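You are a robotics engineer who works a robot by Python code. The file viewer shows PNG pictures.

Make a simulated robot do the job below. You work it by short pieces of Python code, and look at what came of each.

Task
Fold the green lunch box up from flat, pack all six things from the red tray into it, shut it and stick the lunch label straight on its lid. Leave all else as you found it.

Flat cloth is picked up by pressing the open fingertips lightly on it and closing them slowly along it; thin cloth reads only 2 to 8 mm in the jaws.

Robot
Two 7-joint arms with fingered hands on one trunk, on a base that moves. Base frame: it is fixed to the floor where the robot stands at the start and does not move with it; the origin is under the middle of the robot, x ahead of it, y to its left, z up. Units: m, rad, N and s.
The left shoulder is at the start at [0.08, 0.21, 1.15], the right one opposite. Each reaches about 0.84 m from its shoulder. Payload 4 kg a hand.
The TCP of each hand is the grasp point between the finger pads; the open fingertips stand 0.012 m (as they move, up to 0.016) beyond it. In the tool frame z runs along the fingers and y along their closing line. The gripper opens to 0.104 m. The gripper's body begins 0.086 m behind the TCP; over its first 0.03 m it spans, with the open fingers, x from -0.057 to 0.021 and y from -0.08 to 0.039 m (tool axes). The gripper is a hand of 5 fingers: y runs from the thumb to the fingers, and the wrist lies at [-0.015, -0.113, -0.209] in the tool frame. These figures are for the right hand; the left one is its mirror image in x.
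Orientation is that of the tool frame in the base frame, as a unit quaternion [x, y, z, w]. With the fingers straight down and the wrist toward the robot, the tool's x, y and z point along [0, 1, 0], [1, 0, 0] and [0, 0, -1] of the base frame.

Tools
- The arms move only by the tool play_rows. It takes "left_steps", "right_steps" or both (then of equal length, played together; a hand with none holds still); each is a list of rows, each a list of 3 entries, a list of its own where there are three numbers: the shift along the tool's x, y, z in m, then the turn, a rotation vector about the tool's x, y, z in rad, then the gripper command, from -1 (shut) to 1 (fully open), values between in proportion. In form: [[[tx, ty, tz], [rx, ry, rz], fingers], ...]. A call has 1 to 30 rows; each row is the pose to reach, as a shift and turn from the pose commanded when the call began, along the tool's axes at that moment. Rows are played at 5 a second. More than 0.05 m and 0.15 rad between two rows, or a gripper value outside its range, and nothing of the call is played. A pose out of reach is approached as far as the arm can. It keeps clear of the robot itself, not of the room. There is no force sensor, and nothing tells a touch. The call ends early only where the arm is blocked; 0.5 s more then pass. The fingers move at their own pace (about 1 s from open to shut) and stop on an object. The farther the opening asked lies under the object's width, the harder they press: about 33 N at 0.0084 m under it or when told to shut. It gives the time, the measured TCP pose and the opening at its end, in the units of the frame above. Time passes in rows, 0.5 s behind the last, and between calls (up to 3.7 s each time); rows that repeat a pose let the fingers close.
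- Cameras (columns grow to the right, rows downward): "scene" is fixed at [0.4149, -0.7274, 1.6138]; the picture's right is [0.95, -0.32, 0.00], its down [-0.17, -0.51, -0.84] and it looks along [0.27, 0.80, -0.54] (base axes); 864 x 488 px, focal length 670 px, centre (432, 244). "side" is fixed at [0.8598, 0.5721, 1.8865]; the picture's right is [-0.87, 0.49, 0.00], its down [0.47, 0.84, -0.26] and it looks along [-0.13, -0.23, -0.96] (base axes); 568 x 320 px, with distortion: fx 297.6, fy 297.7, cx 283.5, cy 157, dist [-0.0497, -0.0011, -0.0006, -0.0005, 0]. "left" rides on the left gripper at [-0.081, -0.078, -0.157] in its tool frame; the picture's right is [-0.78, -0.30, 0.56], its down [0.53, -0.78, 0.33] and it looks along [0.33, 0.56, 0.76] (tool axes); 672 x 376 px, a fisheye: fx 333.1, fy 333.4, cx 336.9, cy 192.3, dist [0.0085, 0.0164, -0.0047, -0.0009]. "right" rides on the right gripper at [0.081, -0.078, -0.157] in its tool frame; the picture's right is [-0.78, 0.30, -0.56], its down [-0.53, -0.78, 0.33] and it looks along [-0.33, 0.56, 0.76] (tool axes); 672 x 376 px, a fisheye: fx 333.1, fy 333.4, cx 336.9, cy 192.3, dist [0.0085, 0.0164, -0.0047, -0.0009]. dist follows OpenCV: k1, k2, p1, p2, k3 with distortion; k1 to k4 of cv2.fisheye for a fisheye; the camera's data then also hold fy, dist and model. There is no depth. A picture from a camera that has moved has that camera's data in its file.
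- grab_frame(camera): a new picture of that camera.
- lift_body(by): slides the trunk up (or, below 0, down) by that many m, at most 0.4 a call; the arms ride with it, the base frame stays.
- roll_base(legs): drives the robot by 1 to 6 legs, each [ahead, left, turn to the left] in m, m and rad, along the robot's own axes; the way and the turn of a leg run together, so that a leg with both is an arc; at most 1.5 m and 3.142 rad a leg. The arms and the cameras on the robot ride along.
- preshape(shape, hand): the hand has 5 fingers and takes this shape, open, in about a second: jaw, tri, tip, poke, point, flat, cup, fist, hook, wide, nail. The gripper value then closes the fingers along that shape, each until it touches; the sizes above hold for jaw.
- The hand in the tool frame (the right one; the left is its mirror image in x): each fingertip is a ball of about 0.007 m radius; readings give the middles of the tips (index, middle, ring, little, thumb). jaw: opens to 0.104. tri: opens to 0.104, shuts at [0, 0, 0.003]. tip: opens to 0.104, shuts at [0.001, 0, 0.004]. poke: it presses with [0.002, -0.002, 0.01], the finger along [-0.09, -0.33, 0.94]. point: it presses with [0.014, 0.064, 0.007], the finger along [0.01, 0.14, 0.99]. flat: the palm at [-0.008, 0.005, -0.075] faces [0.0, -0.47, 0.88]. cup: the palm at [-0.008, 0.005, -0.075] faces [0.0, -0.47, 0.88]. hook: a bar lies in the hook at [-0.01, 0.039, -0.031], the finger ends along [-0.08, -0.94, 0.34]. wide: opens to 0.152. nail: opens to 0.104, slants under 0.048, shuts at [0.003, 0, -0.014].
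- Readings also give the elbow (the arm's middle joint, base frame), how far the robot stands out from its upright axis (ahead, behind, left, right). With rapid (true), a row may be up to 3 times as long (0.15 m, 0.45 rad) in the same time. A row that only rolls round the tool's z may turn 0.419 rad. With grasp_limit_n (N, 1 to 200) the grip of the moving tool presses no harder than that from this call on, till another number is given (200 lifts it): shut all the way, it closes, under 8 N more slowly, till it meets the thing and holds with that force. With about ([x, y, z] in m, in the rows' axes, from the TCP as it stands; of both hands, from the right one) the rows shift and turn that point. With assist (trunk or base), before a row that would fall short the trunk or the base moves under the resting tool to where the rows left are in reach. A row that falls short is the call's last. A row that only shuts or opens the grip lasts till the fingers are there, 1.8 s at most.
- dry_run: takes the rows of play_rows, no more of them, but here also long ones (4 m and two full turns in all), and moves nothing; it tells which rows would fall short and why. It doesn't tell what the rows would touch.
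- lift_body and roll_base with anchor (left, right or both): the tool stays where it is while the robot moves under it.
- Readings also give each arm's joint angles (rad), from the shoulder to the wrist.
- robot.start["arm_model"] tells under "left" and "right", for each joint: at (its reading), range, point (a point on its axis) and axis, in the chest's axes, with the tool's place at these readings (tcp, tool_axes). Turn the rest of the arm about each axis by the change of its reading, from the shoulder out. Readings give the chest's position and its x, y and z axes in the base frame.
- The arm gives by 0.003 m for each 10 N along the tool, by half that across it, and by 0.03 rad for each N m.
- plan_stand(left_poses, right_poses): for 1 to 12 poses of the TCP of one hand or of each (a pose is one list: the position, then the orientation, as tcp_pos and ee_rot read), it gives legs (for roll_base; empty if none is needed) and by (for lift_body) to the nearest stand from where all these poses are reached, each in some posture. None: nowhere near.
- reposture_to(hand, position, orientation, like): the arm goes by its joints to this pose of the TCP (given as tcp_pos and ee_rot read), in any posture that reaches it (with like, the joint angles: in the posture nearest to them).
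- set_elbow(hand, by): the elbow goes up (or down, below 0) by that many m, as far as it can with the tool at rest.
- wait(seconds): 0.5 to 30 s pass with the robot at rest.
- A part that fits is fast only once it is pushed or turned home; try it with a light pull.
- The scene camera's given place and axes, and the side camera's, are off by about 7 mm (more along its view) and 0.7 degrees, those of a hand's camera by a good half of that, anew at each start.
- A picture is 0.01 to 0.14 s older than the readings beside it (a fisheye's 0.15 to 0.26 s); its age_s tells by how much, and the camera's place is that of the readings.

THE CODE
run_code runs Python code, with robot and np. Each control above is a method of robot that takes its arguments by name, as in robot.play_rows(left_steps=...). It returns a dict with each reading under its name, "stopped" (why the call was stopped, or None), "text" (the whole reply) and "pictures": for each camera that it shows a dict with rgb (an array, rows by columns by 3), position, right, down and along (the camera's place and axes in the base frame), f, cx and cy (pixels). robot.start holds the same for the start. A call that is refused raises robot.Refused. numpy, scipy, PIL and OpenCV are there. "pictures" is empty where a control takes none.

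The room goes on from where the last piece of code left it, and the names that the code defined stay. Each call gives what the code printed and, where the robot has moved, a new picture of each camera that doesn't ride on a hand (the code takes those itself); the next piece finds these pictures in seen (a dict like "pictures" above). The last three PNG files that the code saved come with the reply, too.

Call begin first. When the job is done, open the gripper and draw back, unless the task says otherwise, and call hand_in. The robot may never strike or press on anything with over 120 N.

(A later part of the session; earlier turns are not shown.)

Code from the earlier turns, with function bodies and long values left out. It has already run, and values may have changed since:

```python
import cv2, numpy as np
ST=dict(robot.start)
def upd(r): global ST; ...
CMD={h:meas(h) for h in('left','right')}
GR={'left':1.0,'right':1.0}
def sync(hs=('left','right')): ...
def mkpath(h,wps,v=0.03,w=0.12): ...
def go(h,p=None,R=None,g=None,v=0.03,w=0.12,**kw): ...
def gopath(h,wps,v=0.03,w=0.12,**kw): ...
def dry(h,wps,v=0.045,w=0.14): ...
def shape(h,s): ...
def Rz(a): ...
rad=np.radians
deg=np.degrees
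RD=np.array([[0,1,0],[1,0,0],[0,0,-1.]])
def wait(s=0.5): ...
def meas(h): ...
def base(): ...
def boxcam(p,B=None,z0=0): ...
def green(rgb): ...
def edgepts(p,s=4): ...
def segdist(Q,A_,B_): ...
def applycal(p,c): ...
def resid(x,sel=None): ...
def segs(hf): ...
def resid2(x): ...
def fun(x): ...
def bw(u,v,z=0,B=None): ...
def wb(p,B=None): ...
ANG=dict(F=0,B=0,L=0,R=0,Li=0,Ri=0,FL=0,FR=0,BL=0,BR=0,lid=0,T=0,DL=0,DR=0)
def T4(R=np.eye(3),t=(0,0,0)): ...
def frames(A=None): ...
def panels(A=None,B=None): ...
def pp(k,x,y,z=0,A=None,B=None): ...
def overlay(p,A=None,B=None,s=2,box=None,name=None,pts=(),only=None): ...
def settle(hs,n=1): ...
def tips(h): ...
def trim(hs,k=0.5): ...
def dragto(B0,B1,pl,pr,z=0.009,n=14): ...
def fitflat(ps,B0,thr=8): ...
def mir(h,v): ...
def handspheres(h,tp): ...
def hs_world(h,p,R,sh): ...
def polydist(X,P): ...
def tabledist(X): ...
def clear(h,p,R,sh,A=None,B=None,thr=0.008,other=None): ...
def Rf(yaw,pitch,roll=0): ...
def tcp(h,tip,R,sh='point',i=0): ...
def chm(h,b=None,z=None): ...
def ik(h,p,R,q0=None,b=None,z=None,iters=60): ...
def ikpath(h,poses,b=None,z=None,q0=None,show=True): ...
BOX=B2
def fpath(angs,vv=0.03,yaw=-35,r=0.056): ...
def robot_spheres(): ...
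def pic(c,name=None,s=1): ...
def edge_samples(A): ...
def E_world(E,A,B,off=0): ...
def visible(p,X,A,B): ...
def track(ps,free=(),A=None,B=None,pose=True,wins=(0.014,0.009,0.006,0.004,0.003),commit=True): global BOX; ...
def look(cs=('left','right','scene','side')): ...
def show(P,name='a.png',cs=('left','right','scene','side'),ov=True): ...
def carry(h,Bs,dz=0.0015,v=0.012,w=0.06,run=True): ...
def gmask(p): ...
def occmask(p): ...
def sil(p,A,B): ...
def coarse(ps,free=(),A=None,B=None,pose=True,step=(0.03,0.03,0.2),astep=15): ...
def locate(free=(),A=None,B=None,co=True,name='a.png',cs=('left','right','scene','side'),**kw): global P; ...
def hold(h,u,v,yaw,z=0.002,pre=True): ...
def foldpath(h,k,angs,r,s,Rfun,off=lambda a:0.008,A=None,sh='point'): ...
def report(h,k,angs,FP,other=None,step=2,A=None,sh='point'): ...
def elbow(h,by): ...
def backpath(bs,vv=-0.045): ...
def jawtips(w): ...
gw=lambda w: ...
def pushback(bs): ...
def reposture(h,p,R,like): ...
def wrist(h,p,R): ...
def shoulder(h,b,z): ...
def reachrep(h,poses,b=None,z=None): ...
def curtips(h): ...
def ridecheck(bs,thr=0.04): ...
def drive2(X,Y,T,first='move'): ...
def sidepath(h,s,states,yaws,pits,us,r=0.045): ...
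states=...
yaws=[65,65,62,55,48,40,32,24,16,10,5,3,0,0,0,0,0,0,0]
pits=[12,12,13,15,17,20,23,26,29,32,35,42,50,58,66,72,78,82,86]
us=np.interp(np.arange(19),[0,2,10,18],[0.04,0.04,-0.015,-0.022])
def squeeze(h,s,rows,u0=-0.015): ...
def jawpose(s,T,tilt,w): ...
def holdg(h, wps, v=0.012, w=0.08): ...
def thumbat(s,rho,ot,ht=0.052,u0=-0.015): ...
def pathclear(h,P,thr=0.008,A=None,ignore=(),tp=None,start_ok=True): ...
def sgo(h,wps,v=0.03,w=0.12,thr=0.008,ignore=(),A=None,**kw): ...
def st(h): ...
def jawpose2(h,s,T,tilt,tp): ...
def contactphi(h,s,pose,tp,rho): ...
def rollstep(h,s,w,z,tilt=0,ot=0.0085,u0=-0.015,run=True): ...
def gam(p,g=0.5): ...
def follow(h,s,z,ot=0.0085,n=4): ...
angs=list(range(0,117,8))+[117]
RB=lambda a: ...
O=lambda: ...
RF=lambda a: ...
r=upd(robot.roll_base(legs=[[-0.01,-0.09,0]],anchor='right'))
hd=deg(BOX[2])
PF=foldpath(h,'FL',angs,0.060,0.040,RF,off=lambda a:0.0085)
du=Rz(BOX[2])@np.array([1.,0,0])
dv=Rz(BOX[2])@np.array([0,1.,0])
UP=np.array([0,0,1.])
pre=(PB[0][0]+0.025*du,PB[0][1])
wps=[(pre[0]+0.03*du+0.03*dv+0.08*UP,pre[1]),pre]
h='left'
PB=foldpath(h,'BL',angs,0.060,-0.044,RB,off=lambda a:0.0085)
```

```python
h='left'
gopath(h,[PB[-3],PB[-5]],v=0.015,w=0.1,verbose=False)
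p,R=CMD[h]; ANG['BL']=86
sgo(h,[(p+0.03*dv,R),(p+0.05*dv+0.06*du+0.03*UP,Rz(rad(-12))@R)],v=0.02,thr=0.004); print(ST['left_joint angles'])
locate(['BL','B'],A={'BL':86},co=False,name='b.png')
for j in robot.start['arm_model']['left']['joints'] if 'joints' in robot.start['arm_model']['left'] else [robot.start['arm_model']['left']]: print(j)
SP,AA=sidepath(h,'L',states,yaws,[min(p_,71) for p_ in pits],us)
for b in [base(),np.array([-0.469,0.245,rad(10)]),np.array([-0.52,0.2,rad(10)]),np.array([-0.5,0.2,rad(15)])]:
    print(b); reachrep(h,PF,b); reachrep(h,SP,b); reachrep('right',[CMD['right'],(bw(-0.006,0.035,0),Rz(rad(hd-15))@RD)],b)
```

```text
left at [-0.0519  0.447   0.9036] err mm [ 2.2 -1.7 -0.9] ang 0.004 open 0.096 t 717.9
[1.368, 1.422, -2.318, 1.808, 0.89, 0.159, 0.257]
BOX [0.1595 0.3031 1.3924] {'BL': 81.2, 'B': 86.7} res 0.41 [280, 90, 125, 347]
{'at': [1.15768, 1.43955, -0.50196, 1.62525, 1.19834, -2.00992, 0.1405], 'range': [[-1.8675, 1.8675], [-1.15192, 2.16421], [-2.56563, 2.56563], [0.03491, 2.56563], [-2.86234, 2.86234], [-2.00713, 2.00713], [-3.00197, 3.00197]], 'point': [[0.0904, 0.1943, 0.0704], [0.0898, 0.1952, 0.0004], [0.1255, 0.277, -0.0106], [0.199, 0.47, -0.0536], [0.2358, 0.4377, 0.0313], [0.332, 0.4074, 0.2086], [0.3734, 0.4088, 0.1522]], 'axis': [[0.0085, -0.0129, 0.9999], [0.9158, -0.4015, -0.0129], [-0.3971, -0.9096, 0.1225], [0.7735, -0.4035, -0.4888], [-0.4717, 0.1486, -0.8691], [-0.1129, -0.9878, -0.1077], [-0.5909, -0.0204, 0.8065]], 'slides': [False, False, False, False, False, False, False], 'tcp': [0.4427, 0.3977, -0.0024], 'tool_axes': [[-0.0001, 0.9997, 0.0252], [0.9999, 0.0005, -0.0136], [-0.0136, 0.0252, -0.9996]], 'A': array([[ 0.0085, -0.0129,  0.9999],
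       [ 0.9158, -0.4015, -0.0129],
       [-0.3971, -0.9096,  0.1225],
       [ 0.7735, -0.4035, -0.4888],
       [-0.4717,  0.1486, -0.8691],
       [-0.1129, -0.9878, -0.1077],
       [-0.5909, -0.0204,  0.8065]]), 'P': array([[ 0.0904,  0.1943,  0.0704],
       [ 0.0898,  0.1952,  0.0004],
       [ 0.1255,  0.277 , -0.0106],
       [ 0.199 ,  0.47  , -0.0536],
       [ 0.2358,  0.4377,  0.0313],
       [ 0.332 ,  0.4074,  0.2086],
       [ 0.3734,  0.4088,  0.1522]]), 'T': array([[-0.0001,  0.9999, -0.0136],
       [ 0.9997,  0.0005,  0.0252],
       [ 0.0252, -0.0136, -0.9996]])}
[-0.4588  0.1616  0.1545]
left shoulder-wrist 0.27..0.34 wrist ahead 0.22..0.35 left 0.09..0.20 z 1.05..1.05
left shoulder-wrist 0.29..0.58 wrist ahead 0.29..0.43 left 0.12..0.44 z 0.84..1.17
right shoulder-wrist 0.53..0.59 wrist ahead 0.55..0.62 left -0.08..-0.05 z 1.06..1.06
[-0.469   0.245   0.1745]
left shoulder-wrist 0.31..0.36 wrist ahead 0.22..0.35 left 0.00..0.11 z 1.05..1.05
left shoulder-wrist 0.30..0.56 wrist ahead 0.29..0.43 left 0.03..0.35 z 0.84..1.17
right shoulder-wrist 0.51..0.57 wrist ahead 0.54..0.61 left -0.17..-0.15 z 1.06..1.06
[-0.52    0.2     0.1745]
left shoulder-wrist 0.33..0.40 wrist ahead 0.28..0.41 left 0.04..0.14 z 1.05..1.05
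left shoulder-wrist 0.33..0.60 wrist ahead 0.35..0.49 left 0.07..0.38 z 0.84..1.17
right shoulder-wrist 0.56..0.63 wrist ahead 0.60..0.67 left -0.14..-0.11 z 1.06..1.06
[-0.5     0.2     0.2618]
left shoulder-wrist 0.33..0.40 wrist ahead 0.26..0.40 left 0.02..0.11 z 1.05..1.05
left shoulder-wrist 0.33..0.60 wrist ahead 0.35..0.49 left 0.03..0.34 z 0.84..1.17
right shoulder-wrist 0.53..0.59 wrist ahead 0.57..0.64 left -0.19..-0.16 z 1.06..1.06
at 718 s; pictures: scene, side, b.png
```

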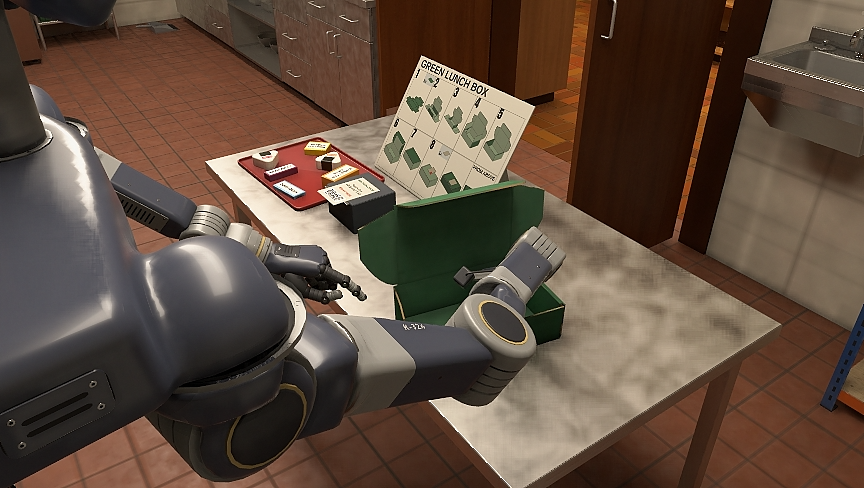

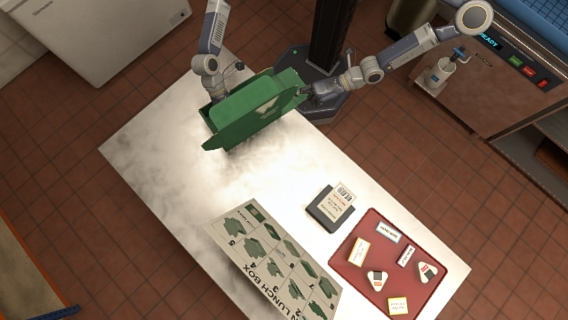

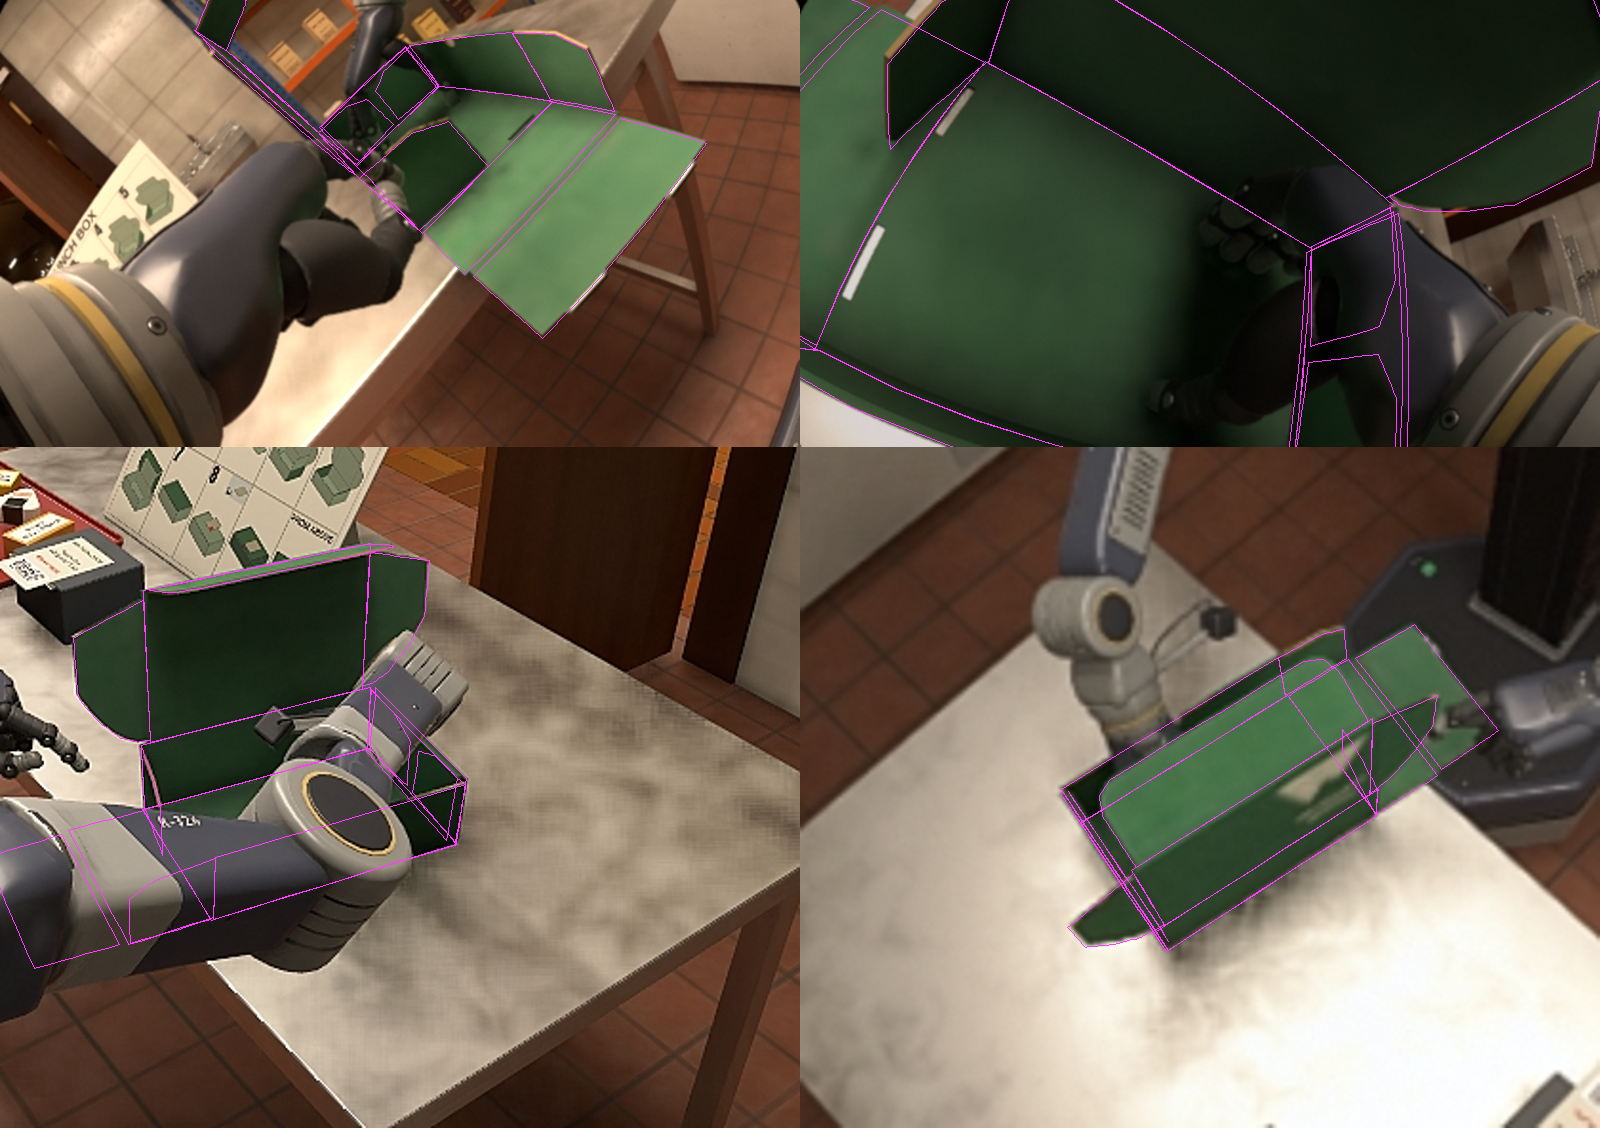

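```python
h='left'
RB2=lambda a:Rf(hd-90-np.interp(a,[70,100,124],[10,-2,-12]),np.interp(a,[70,124],[39,34]))
a2=[60,72,80,88,96,104,112,118,123]
PB2=foldpath(h,'BL',a2,0.060,-0.042,RB2,off=lambda a:0.0085)
for a,(p,R) in zip(a2,PB2): print(a,clear(h,p,R,'point',{'BL':max(a,81)},other=O()))
r=dry(h,PB2); assert 'every row is in reach' in r['text']
sgo(h,PB2[:2],v=0.02,thr=0.004); gopath(h,PB2[2:],v=0.012); locate(['BL'],A={'BL':123},co=False,name=None)
gopath(h,PB2[-2:0:-1],v=0.02); locate(['BL','B'],A={'BL':87},co=False,name='b.png'); print(ST['left_joint angles'])
PF=foldpath(h,'FL',angs,0.060,0.040,RF,off=lambda a:0.0095)
p,R=CMD[h]
pre=(PF[0][0]-0.02*du,PF[0][1])
wps=[(p+0.03*dv+0.04*UP,R),(pre[0]+0.075*UP+0.04*du,pre[1]),(pre[0]+0.06*UP,pre[1]),pre]
print(pathclear(h,mkpath(h,wps,0.012,0.08))); dry(h,wps+PF);
```

```text
60 
72 
80 BL:f0t 2
88 BL:f0t 1
96 BL:f0t 1
104 BL:f0t 1
112 BL:f0t 0
118 BL:f0t 0
123 BL:f0t 1
every row is in reach
left fingertips at the last pose, as now bent (base frame): [[0.68, 0.137, 0.896], [0.588, 0.133, 0.913], [0.578, 0.147, 0.917], [0.573, 0.158, 0.921], [0.642, 0.122, 0.905]]
left at [-0.0273  0.387   0.8705] err mm [ 2.8 -2.5 -2.1] ang 0.005 open 0.096 t 719.9
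left at [0.0165 0.3595 0.8651] err mm [ 1.4 -0.3 -2.8] ang 0.007 open 0.0003 t 721.8
BOX [0.16   0.3039 1.3907] {'BL': 124.8} res 0.38 [201, 86, 127, 347]
left at [-0.0276  0.3899  0.869 ] err mm [ 2.4  0.4 -3.6] ang 0.008 open 0.096 t 724.3
BOX [0.1596 0.3029 1.3939] {'BL': 90.2, 'B': 86.6} res 0.41 [272, 83, 127, 340]
[1.508, 0.89, -2.18, 1.834, 0.168, -0.297, 0.623]
{}
every row is in reach
left fingertips at the last pose, as now bent (base frame): [[0.677, 0.085, 0.893], [0.599, 0.117, 0.932], [0.597, 0.133, 0.937], [0.597, 0.145, 0.941], [0.64, 0.085, 0.912]]
at 725 s; pictures: scene, side, b.png
```

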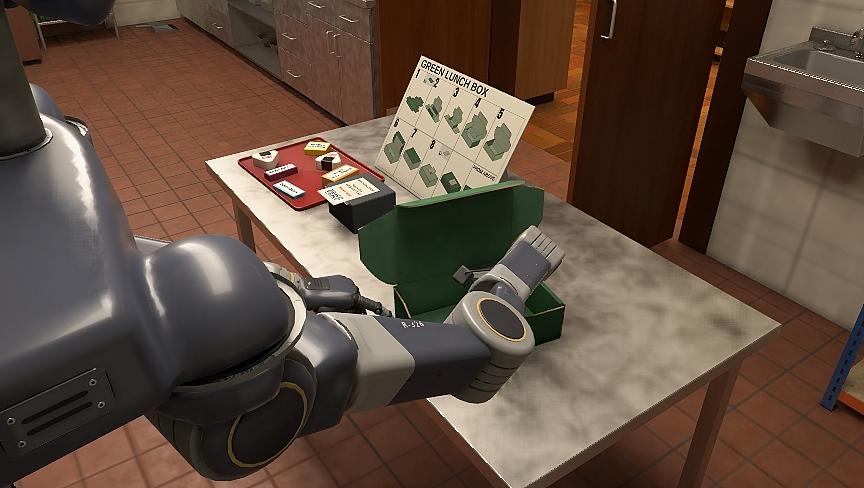

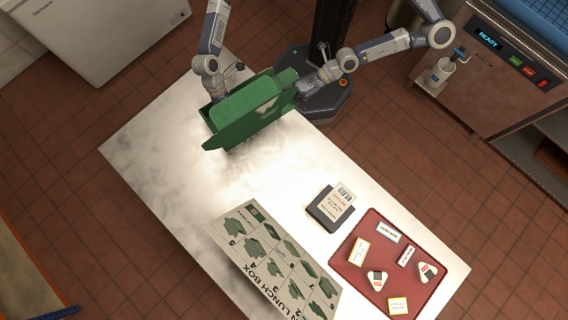

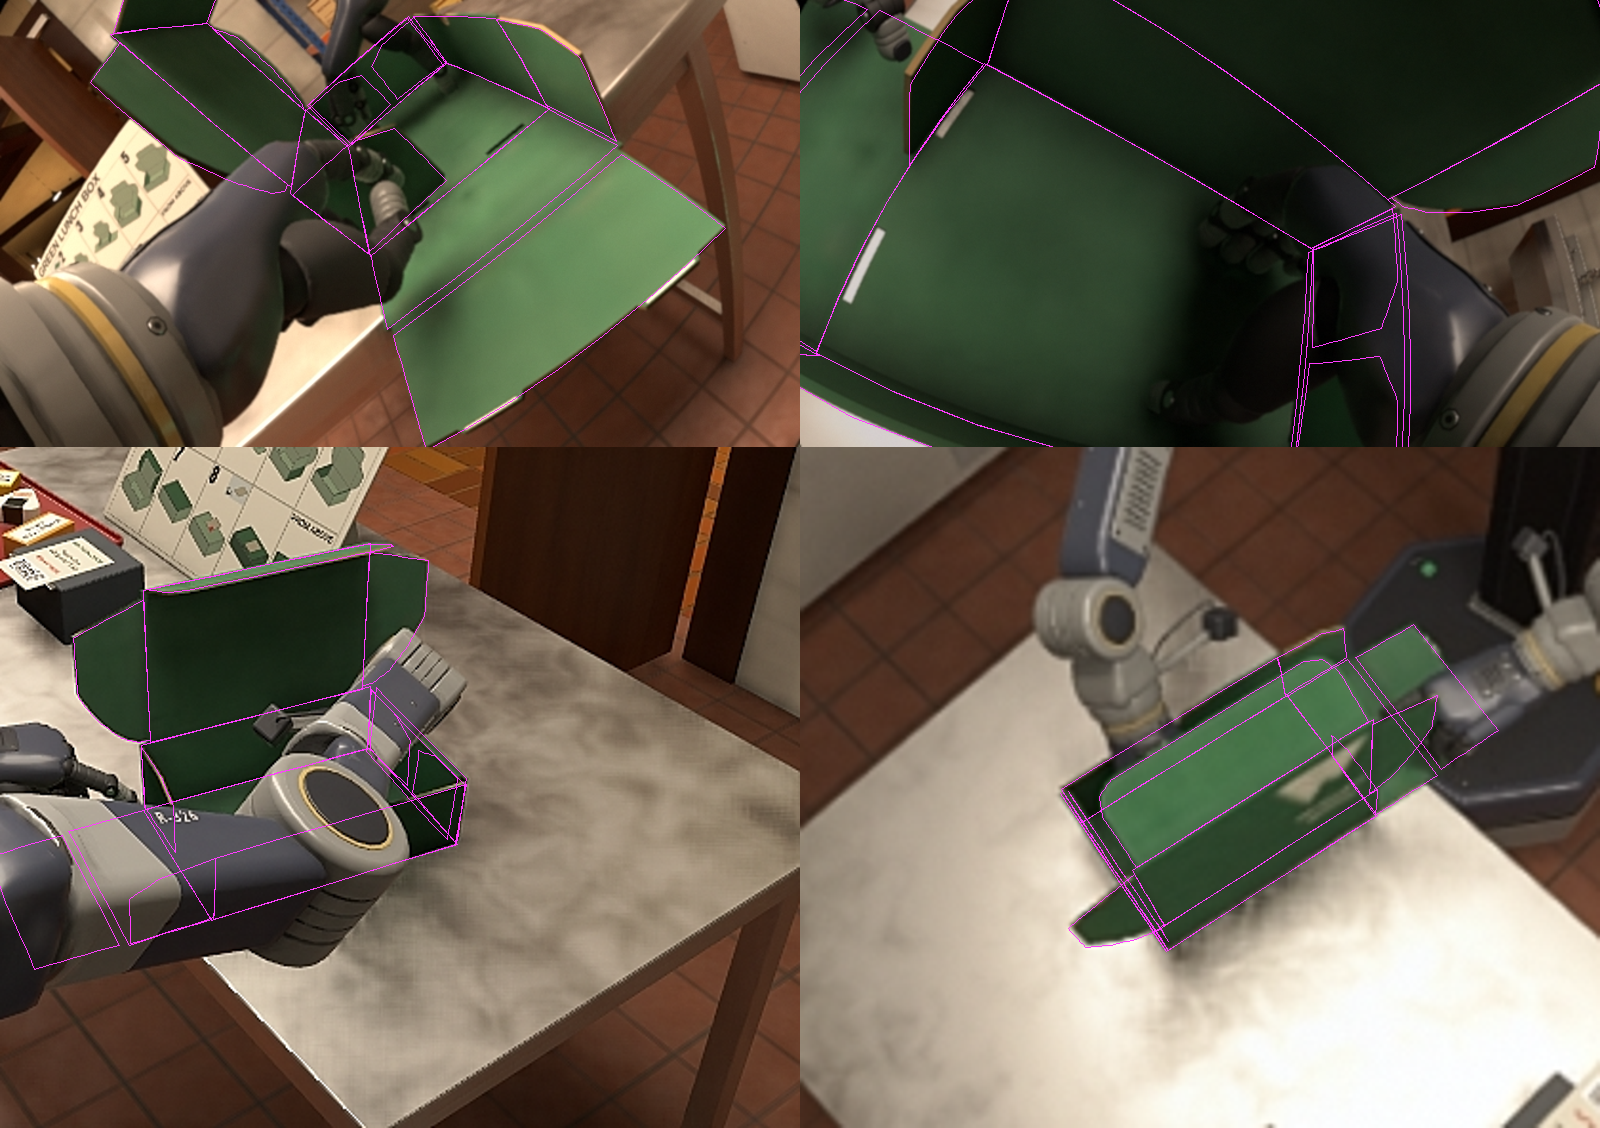

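```python
h='left'
sgo(h,wps[:1],v=0.025); 
if ST['left_joint angles'][1]<1.0: elbow(h,0.12)
sync([h]); print(ST['left_joint angles'])
r=dry(h,wps[1:]+PF); assert 'every row is in reach' in r['text']
sgo(h,wps[1:],v=0.02); trim(h); st(h); print(ST['left_joint angles'],ST['chest position']); st('right')
locate(['F','BL'],co=False)
```

```text
left at [-0.0581  0.3935  0.9104] err mm [ 1.5 -1.4 -2.2] ang 0.004 open 0.096 t 725.7
[1.588, 1.012, -2.208, 2.014, 0.215, -0.354, 0.639]
every row is in reach
left fingertips at the last pose, as now bent (base frame): [[0.675, 0.086, 0.896], [0.597, 0.118, 0.934], [0.595, 0.134, 0.939], [0.595, 0.146, 0.943], [0.638, 0.086, 0.914]]
left at [-0.0999  0.2411  0.8723] err mm [-1.7 -0.4 -4.4] ang 0.006 open 0.096 t 728.9
  open 0.096 tips [[-0.113, 0.182, 0.038], [-0.101, 0.265, 0.077], [-0.086, 0.271, 0.082], [-0.074, 0.274, 0.086], [-0.122, 0.217, 0.057]] err [-0.5 -1.4 -1. ]
[1.211, 0.445, -2.34, 2.018, -0.463, -1.236, 1.11] [0.2215, -0.1834, 1.2608]
  open 0.0752 tips [[0.042, -0.027, 0.009], [0.039, -0.043, 0.009], [0.038, -0.061, 0.013], [0.036, -0.074, 0.026], [-0.049, -0.021, 0.009]] err [ 0.3  4.  13. ]
BOX [0.1595 0.3034 1.391 ] {'F': 85.5, 'BL': 89.8} res 0.3 [201, 88, 125, 355]
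at 730 s; pictures: scene, side, a.png
```

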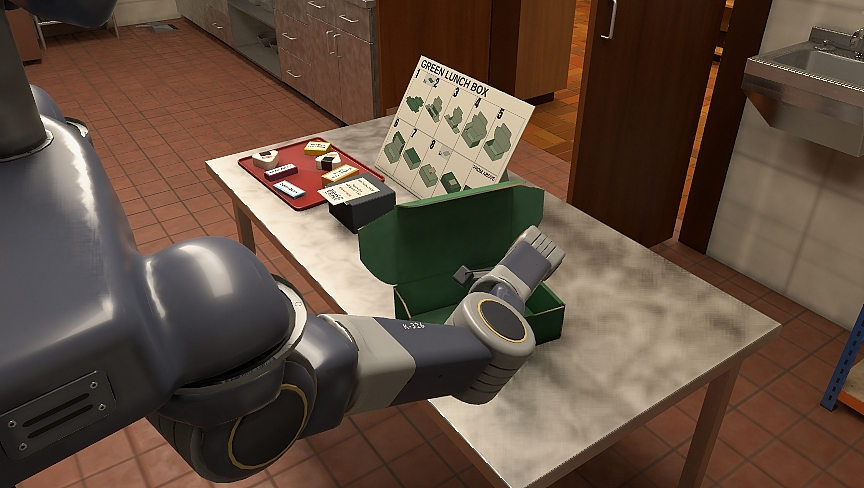

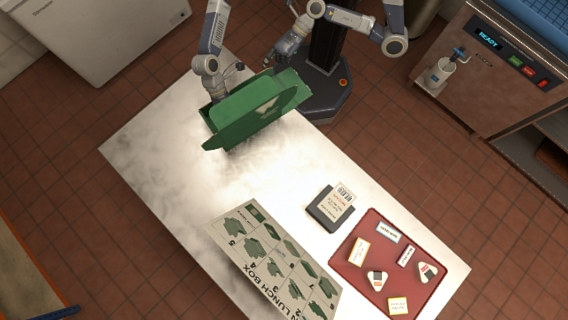

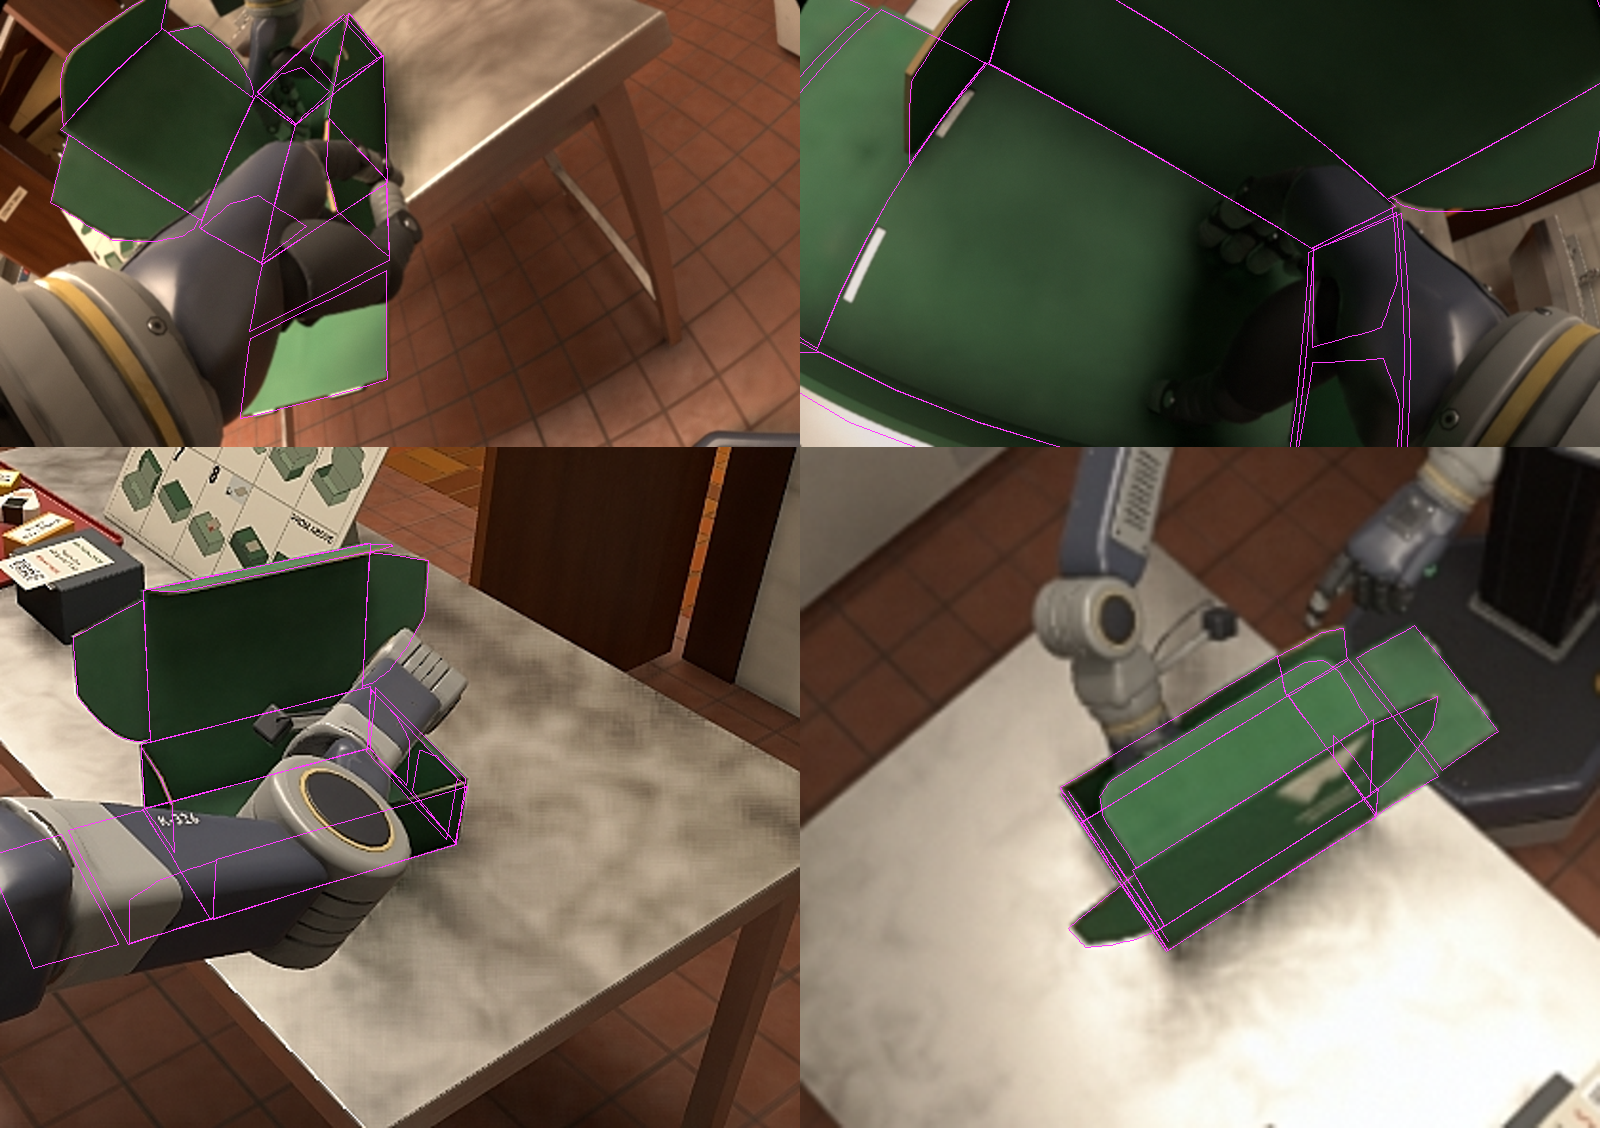

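```python
h='left'
angs=list(range(0,117,8))+[119]
PF=foldpath(h,'FL',angs,0.060,0.040,RF,off=lambda a:0.0088)
gopath(h,PF[:8],v=0.012,w=0.1); locate(['FL','F'],A={'FL':angs[7]+3},co=False,name=None); print(ST['left_joint angles'])
PF=foldpath(h,'FL',angs,0.060,0.040,RF,off=lambda a:0.0085)
gopath(h,PF[8:],v=0.012,w=0.1); locate(['FL','F'],A={'FL':119},co=False,name=None); print(ST['left_joint angles'])
gopath(h,PF[-2:8:-1],v=0.02); locate(['FL','F','BL'],A={'FL':87},co=False); print(ST['left_joint angles']); st('right')
```

```text
left at [-0.0597  0.3221  0.8832] err mm [ 2.  -1.2  2.7] ang 0.004 open 0.096 t 732.6
BOX [0.1598 0.3028 1.3946] {'FL': 60.6, 'F': 87.9} res 0.37 [254, 100, 126, 327]
[1.253, 0.888, -2.189, 2.032, -0.023, -0.808, 0.986]
left at [0.0085 0.3334 0.8841] err mm [1.6 1.5 5. ] ang 0.006 open 0.0961 t 735.4
BOX [0.1599 0.3032 1.393 ] {'FL': 119.4, 'F': 87.2} res 0.41 [239, 91, 113, 327]
[1.004, 1.072, -2.016, 1.801, 0.279, -0.578, 0.89]
left at [-0.0438  0.3344  0.8837] err mm [0.5 1.3 4.6] ang 0.003 open 0.0 t 737.7
BOX [0.1594 0.3027 1.3929] {'FL': 82.8, 'F': 87.6, 'BL': 90.2} res 0.4 [231, 105, 127, 329]
[1.213, 0.941, -2.128, 1.977, 0.082, -0.728, 0.927]
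  open 0.0752 tips [[0.042, -0.027, 0.009], [0.04, -0.044, 0.009], [0.038, -0.061, 0.013], [0.037, -0.075, 0.026], [-0.048, -0.021, 0.009]] err [ 0.4  4.3 13. ]
at 738 s; pictures: scene, side, a.png
```

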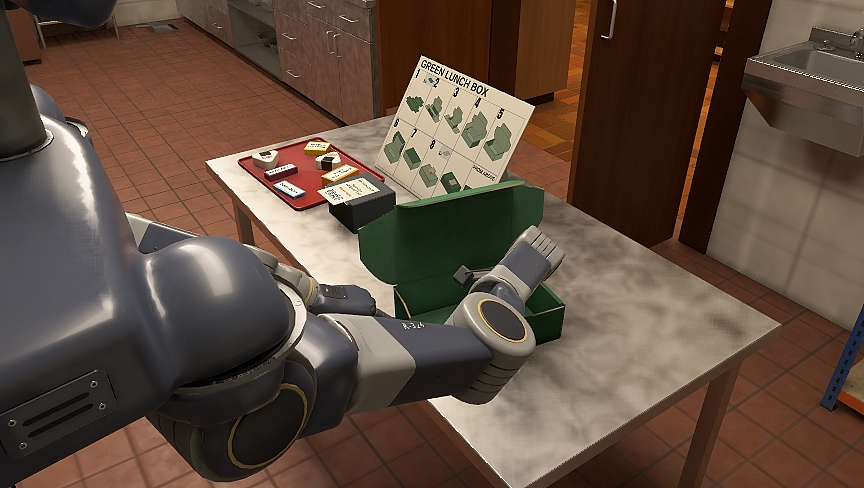

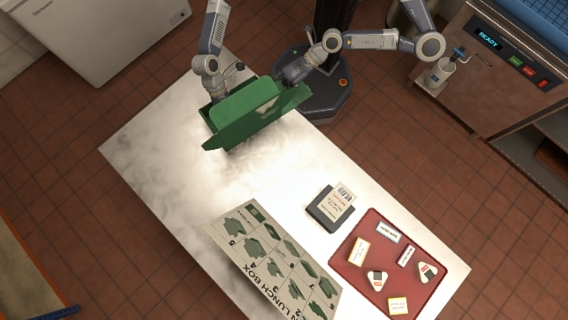

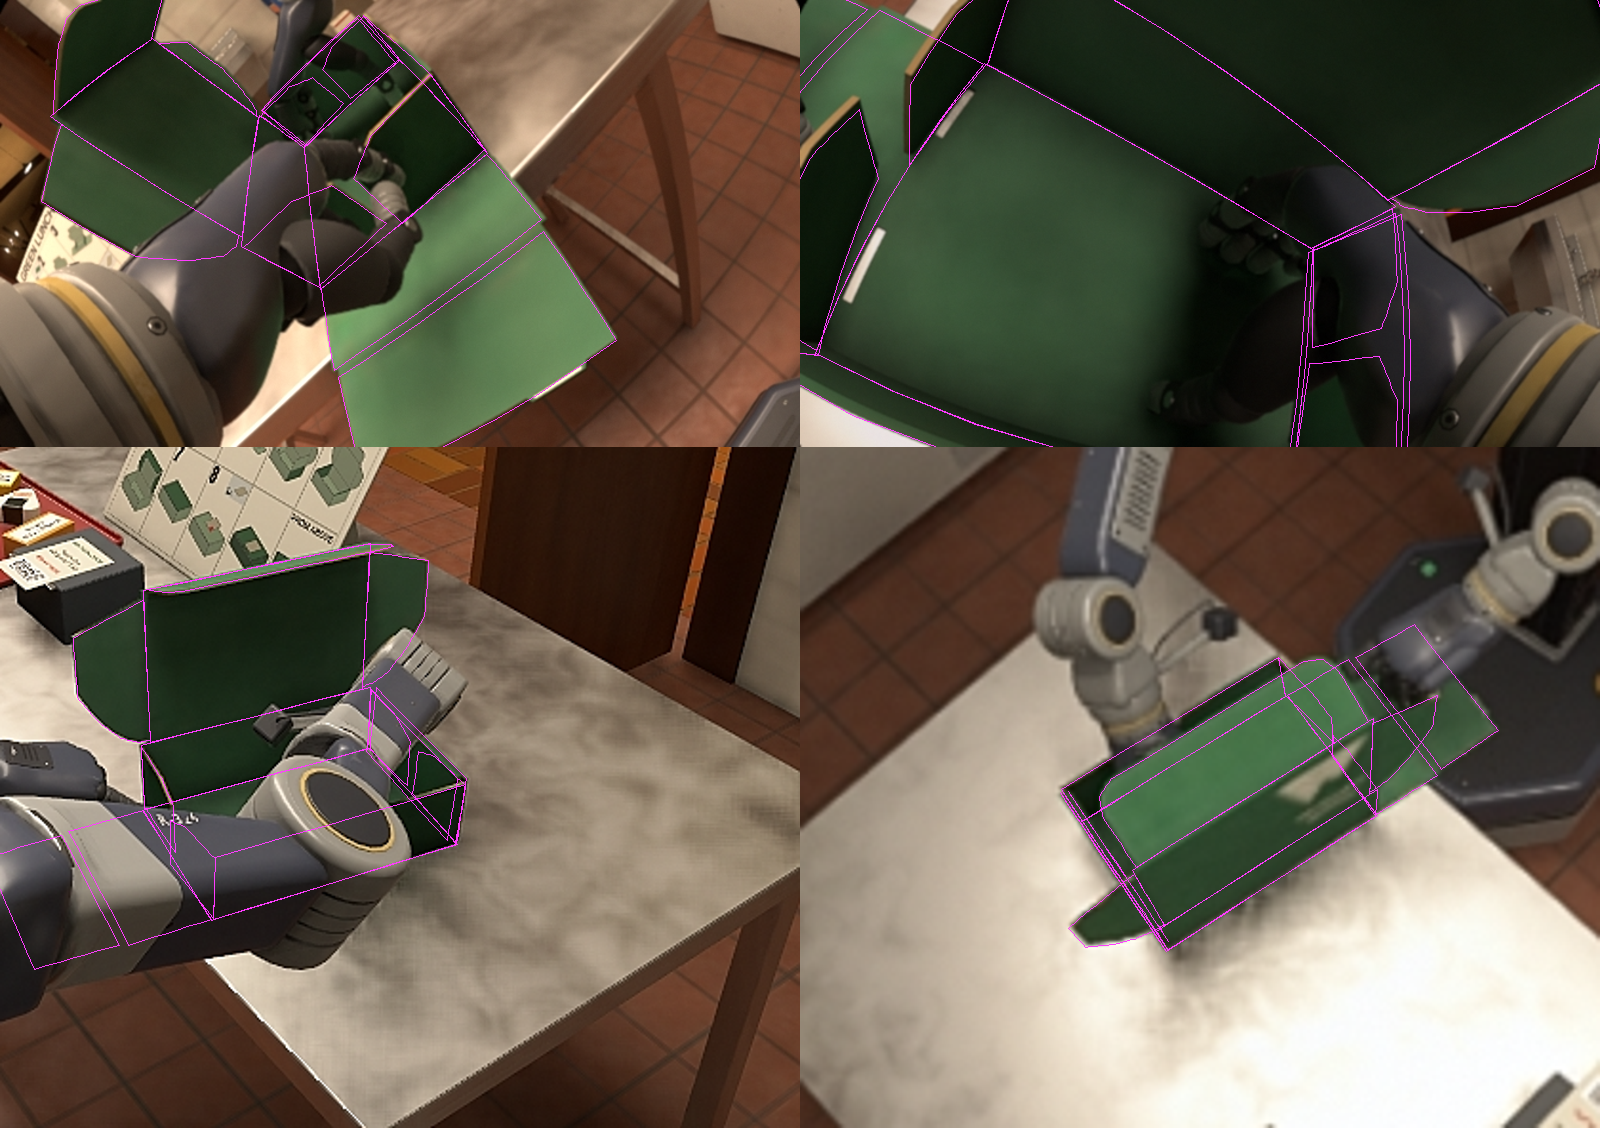

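```python
h='left'
a3=[88,96,104,112,118,122]
PF3=foldpath(h,'FL',a3,0.060,0.040,RF,off=lambda a:0.0085)
gopath(h,PF3,v=0.015); gopath(h,PF3[-2::-1]+PF[9:10],v=0.02); locate(['FL','F','BL'],A={'FL':87},co=False,name=None)
hd=deg(BOX[2])
pits2=[min(p_,71) for p_ in pits]
SP,AA=sidepath(h,'L',states,yaws,pits2,us)
for s_,A_,(p,R) in zip(states,AA,SP): print(s_,np.round(wb(p),3),clear(h,p,R,'point',A_,other=O()),'||',clear(*O(),A_))
print(np.round(wb(pp('Li',0.045,-0.04,-0.011)),3))
p,R=CMD[h]; p0,R0=SP[0]
wps=[(p+0.04*dv+0.04*UP,R),(p+0.04*dv+0.05*UP+0.12*du,Rf(hd-90-35,35)),(p0+0.07*du+0.05*UP+0.02*dv,Rf(hd-90-60,18)),(p0+0.07*du-0.03*UP,R0),(p0-0.03*UP,R0)]
print(pathclear(h,mkpath(h,wps,0.012,0.08),thr=0.015)); reachrep(h,mkpath(h,wps)); dry(h,wps+SP[:3]);
```

```text
left at [0.0095 0.3316 0.8825] err mm [0.3 1.4 3.1] ang 0.004 open 0.0958 t 740.1
left at [-0.0432  0.3329  0.8812] err mm [ 1.1 -0.3  2.1] ang 0.007 open 0.0 t 741.8
BOX [0.1597 0.3031 1.392 ] {'FL': 86.8, 'F': 87.4, 'BL': 89.9} res 0.42 [239, 108, 128, 327]
(0, 0) [ 0.083  0.253 -0.06 ] Li:f0t -8 || base:f0t -7 | F:thp 7 | table:f0t -10
(4, 10) [ 0.083  0.254 -0.042] Li:f0t -7 || base:f0t -7 | F:thp 7 | table:f0t -10
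(10, 20) [ 0.083  0.253 -0.019] Li:f0m -7 || base:f0t -7 | F:thp 7 | table:f0t -10
(20, 22) [0.077 0.251 0.006] Li:f0m -9 || base:f0t -7 | F:thp 7 | table:f0t -10
(30, 22) [0.069 0.246 0.027] Li:f0m -5 || base:f0t -7 | F:thp 7 | table:f0t -10
(40, 22) [0.06  0.238 0.046] Li:f0m -3 || base:f0t -7 | F:thp 7 | table:f0t -10
(50, 22) [0.051 0.229 0.063] Li:f0t 0 || base:f0t -7 | F:thp 7 | table:f0t -10
(60, 22) [0.039 0.217 0.077] Li:f0t 0 || base:f0t -7 | F:thp 7 | table:f0t -10
(70, 22) [0.027 0.202 0.087] Li:f0t 0 || base:f0t -7 | F:thp 7 | table:f0t -10
(80, 22) [0.015 0.185 0.094] Li:f0t 0 || base:f0t -7 | F:thp 7 | table:f0t -10
(90, 22) [0.004 0.166 0.097] Li:f0t 0 || base:f0t -7 | F:thp 7 | Li:cam 7 | table:f0t -10
(90, 35) [0.001 0.159 0.1  ] Li:f0t 0 || base:f0t -7 | F:thp 7 | Li:cam 1 | table:f0t -10
(90, 50) [-0.003  0.152  0.102] Li:f0t 0 || base:f0t -7 | F:thp 7 | table:f0t -10
(90, 65) [-0.004  0.144  0.102] Li:f0t 0 || base:f0t -7 | F:thp 7 | table:f0t -10
(90, 80) [-0.005  0.138  0.099] Li:f0t 0 || base:f0t -7 | F:thp 7 | table:f0t -10
(90, 92) [-0.005  0.134  0.095] Li:f0t 0 || base:f0t -7 | F:thp 7 | table:f0t -10
(90, 104) [-0.006  0.134  0.085] Li:f0t 0 || base:f0t -7 | F:thp 7 | table:f0t -10
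(89, 115) [-0.007  0.136  0.077] Li:f0t 0 || base:f0t -7 | F:thp 7 | table:f0t -10
(88, 125) [-0.008  0.139  0.07 ] Li:f0t 0 || base:f0t -7 | F:thp 7 | table:f0t -10
[ 0.04   0.248 -0.011]
{'table': (0.014, 'palm', 32), 'Li': (0.005, 'f0p', 38)}
left shoulder-wrist 0.25..0.64 wrist ahead 0.26..0.44 left 0.20..0.50 z 0.81..1.09
left hand would fall short: row 12, 13 (row 12: joint 4 at its end (1 is at the shoulder); short by 0.039 m and 0.07 rad; another posture of the arm reaches the last pose; with assist the robot looks for a place from which the rows are in reach)
left fingertips at the last pose, as now bent (base frame): [[0.527, 0.137, 0.884], [0.497, 0.224, 0.868], [0.507, 0.238, 0.87], [0.515, 0.247, 0.873], [0.501, 0.169, 0.877]]
at 742 s; pictures: scene, side
```

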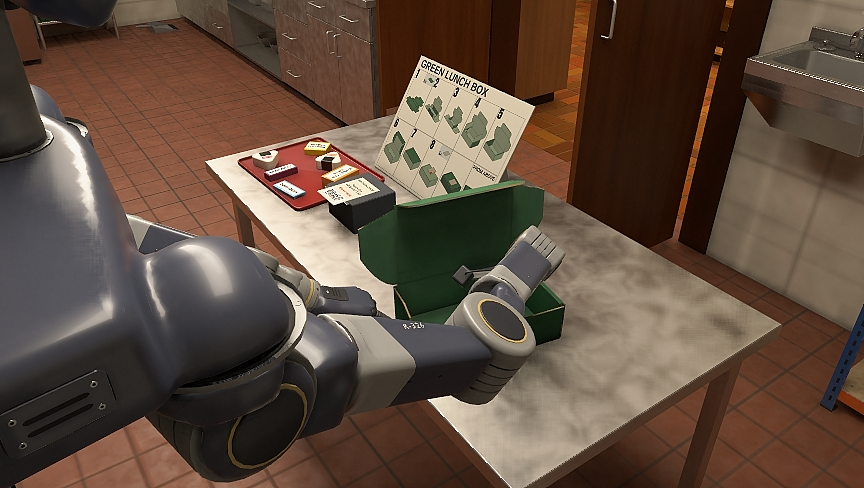

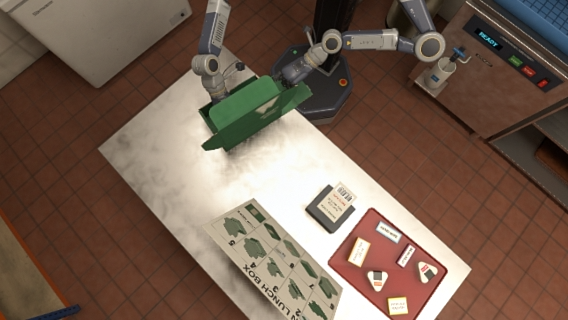

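```python
h='left'; p,R=CMD[h]
sgo(h,[(p+0.03*dv+0.05*UP,R),(p+0.03*dv+0.06*UP+0.12*du,Rf(hd-90-35,35))],v=0.025)
h='right'; go(h,bw(-0.006,-0.028,0.028),v=0.012)
r=upd(robot.roll_base(legs=[[0.005,0.085,0]],anchor='right')); print(r['stopped']); wait(0.5); sync(); print(base(),wb(meas(h)[0]),ST['right_joint angles'],meas('left')[0])
r=upd(robot.lift_body(by=-0.025,anchor='both')); print(r['stopped']); wait(0.5); sync(); print(ST['chest position'],wb(meas(h)[0]))
GR['right']=gw(0.075)
locate(['F','B','lid'],co=False,name=None); hd=deg(BOX[2])
Rh=Rz(rad(hd-1))@RD; wps=[(bw(-0.004,-0.033,0.028),Rh,gw(0.072))]; reachrep(h,wps+[(bw(-0.004,-0.033,0),Rh)])
sgo(h,wps,v=0.012,thr=0.004); trim(h)
hold(h,-0.004,-0.033,hd-1,z=-0.001,pre=False); print(ST['right_joint angles'])
locate(['F','B','lid'],co=False); hd=deg(BOX[2])
h='left'; SP,AA=sidepath(h,'L',states,yaws,pits2,us)
for s_,A_,(p,R) in list(zip(states,AA,SP))[9:14]: print(s_,clear(*O(),A_,thr=0.02))
p,R=CMD[h]; p0,R0=SP[0]
wps=[(p0+0.075*du+0.05*UP+0.02*dv,Rf(hd-90-60,18)),(p0+0.075*du-0.025*UP+0.005*dv,R0),(p0+0.02*du-0.03*UP,R0),(p0-0.025*UP,R0)]
print(pathclear(h,mkpath(h,wps,0.012,0.08),thr=0.015)); reachrep(h,mkpath(h,wps)); dry(h,wps+SP[:3]);
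```

```text
left at [-0.0529  0.4573  0.9398] err mm [-0.8  0.7  0.7] ang 0.009 open 0.0 t 744.4
right at [0.1834 0.2921 0.8806] err mm [-2.8 -0.1  0.1] ang 0.002 open 0.0764 t 746.0
None
[-0.4656  0.2411  0.1535] [-0.0095 -0.0269  0.0274] [0.239, 1.14, -1.243, 0.656, 1.557, -0.958, -0.908] [-0.0571  0.539   0.9401]
None
[0.1935, -0.1036, 1.2351] [-0.0098 -0.0267  0.0271]
BOX [0.1591 0.3017 1.3944] {'F': 87.5, 'B': 86.0, 'lid': 1.4} res 0.4 [290, 135, 130, 345]
right shoulder-wrist 0.57..0.58 wrist ahead 0.63..0.63 left -0.16..-0.16 z 1.06..1.09
right at [0.1922 0.2924 0.8815] err mm [1.3 0.5 1. ] ang 0.008 open 0.0711 t 752.0
right at [0.1912 0.2929 0.8635] err mm [ 0.3  1.  12. ] ang 0.008 open 0.0713 t 754.5
  tips [[0.04, -0.027, 0.007], [0.038, -0.045, 0.008], [0.04, -0.061, 0.011], [0.041, -0.076, 0.025], [-0.048, -0.032, 0.007]]
[0.143, 1.182, -1.162, 0.471, 1.63, -1.049, -1.143]
BOX [0.1592 0.3025 1.3957] {'F': 87.1, 'B': 86.0, 'lid': 1.4} res 0.34 [291, 116, 125, 346]
(80, 22) base:f0t -8 | F:thp 11 | B:f1p 20 | table:f0t -11
(90, 22) base:f0t -8 | F:thp 11 | B:f1p 20 | table:f0t -11
(90, 35) base:f0t -8 | F:thp 11 | B:f1p 20 | Li:cam 13 | table:f0t -11
(90, 50) base:f0t -8 | F:thp 11 | B:f1p 20 | Li:cam 13 | table:f0t -11
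(90, 65) base:f0t -8 | F:thp 11 | B:f1p 20 | table:f0t -11
{'Li': (0.0, 'f0p', 23)}
left shoulder-wrist 0.39..0.58 wrist ahead 0.35..0.42 left 0.36..0.43 z 0.81..1.04
every row is in reach
left fingertips at the last pose, as now bent (base frame): [[0.525, 0.134, 0.882], [0.494, 0.221, 0.867], [0.504, 0.235, 0.868], [0.512, 0.245, 0.871], [0.498, 0.166, 0.876]]
at 755 s; pictures: scene, side, a.png
```

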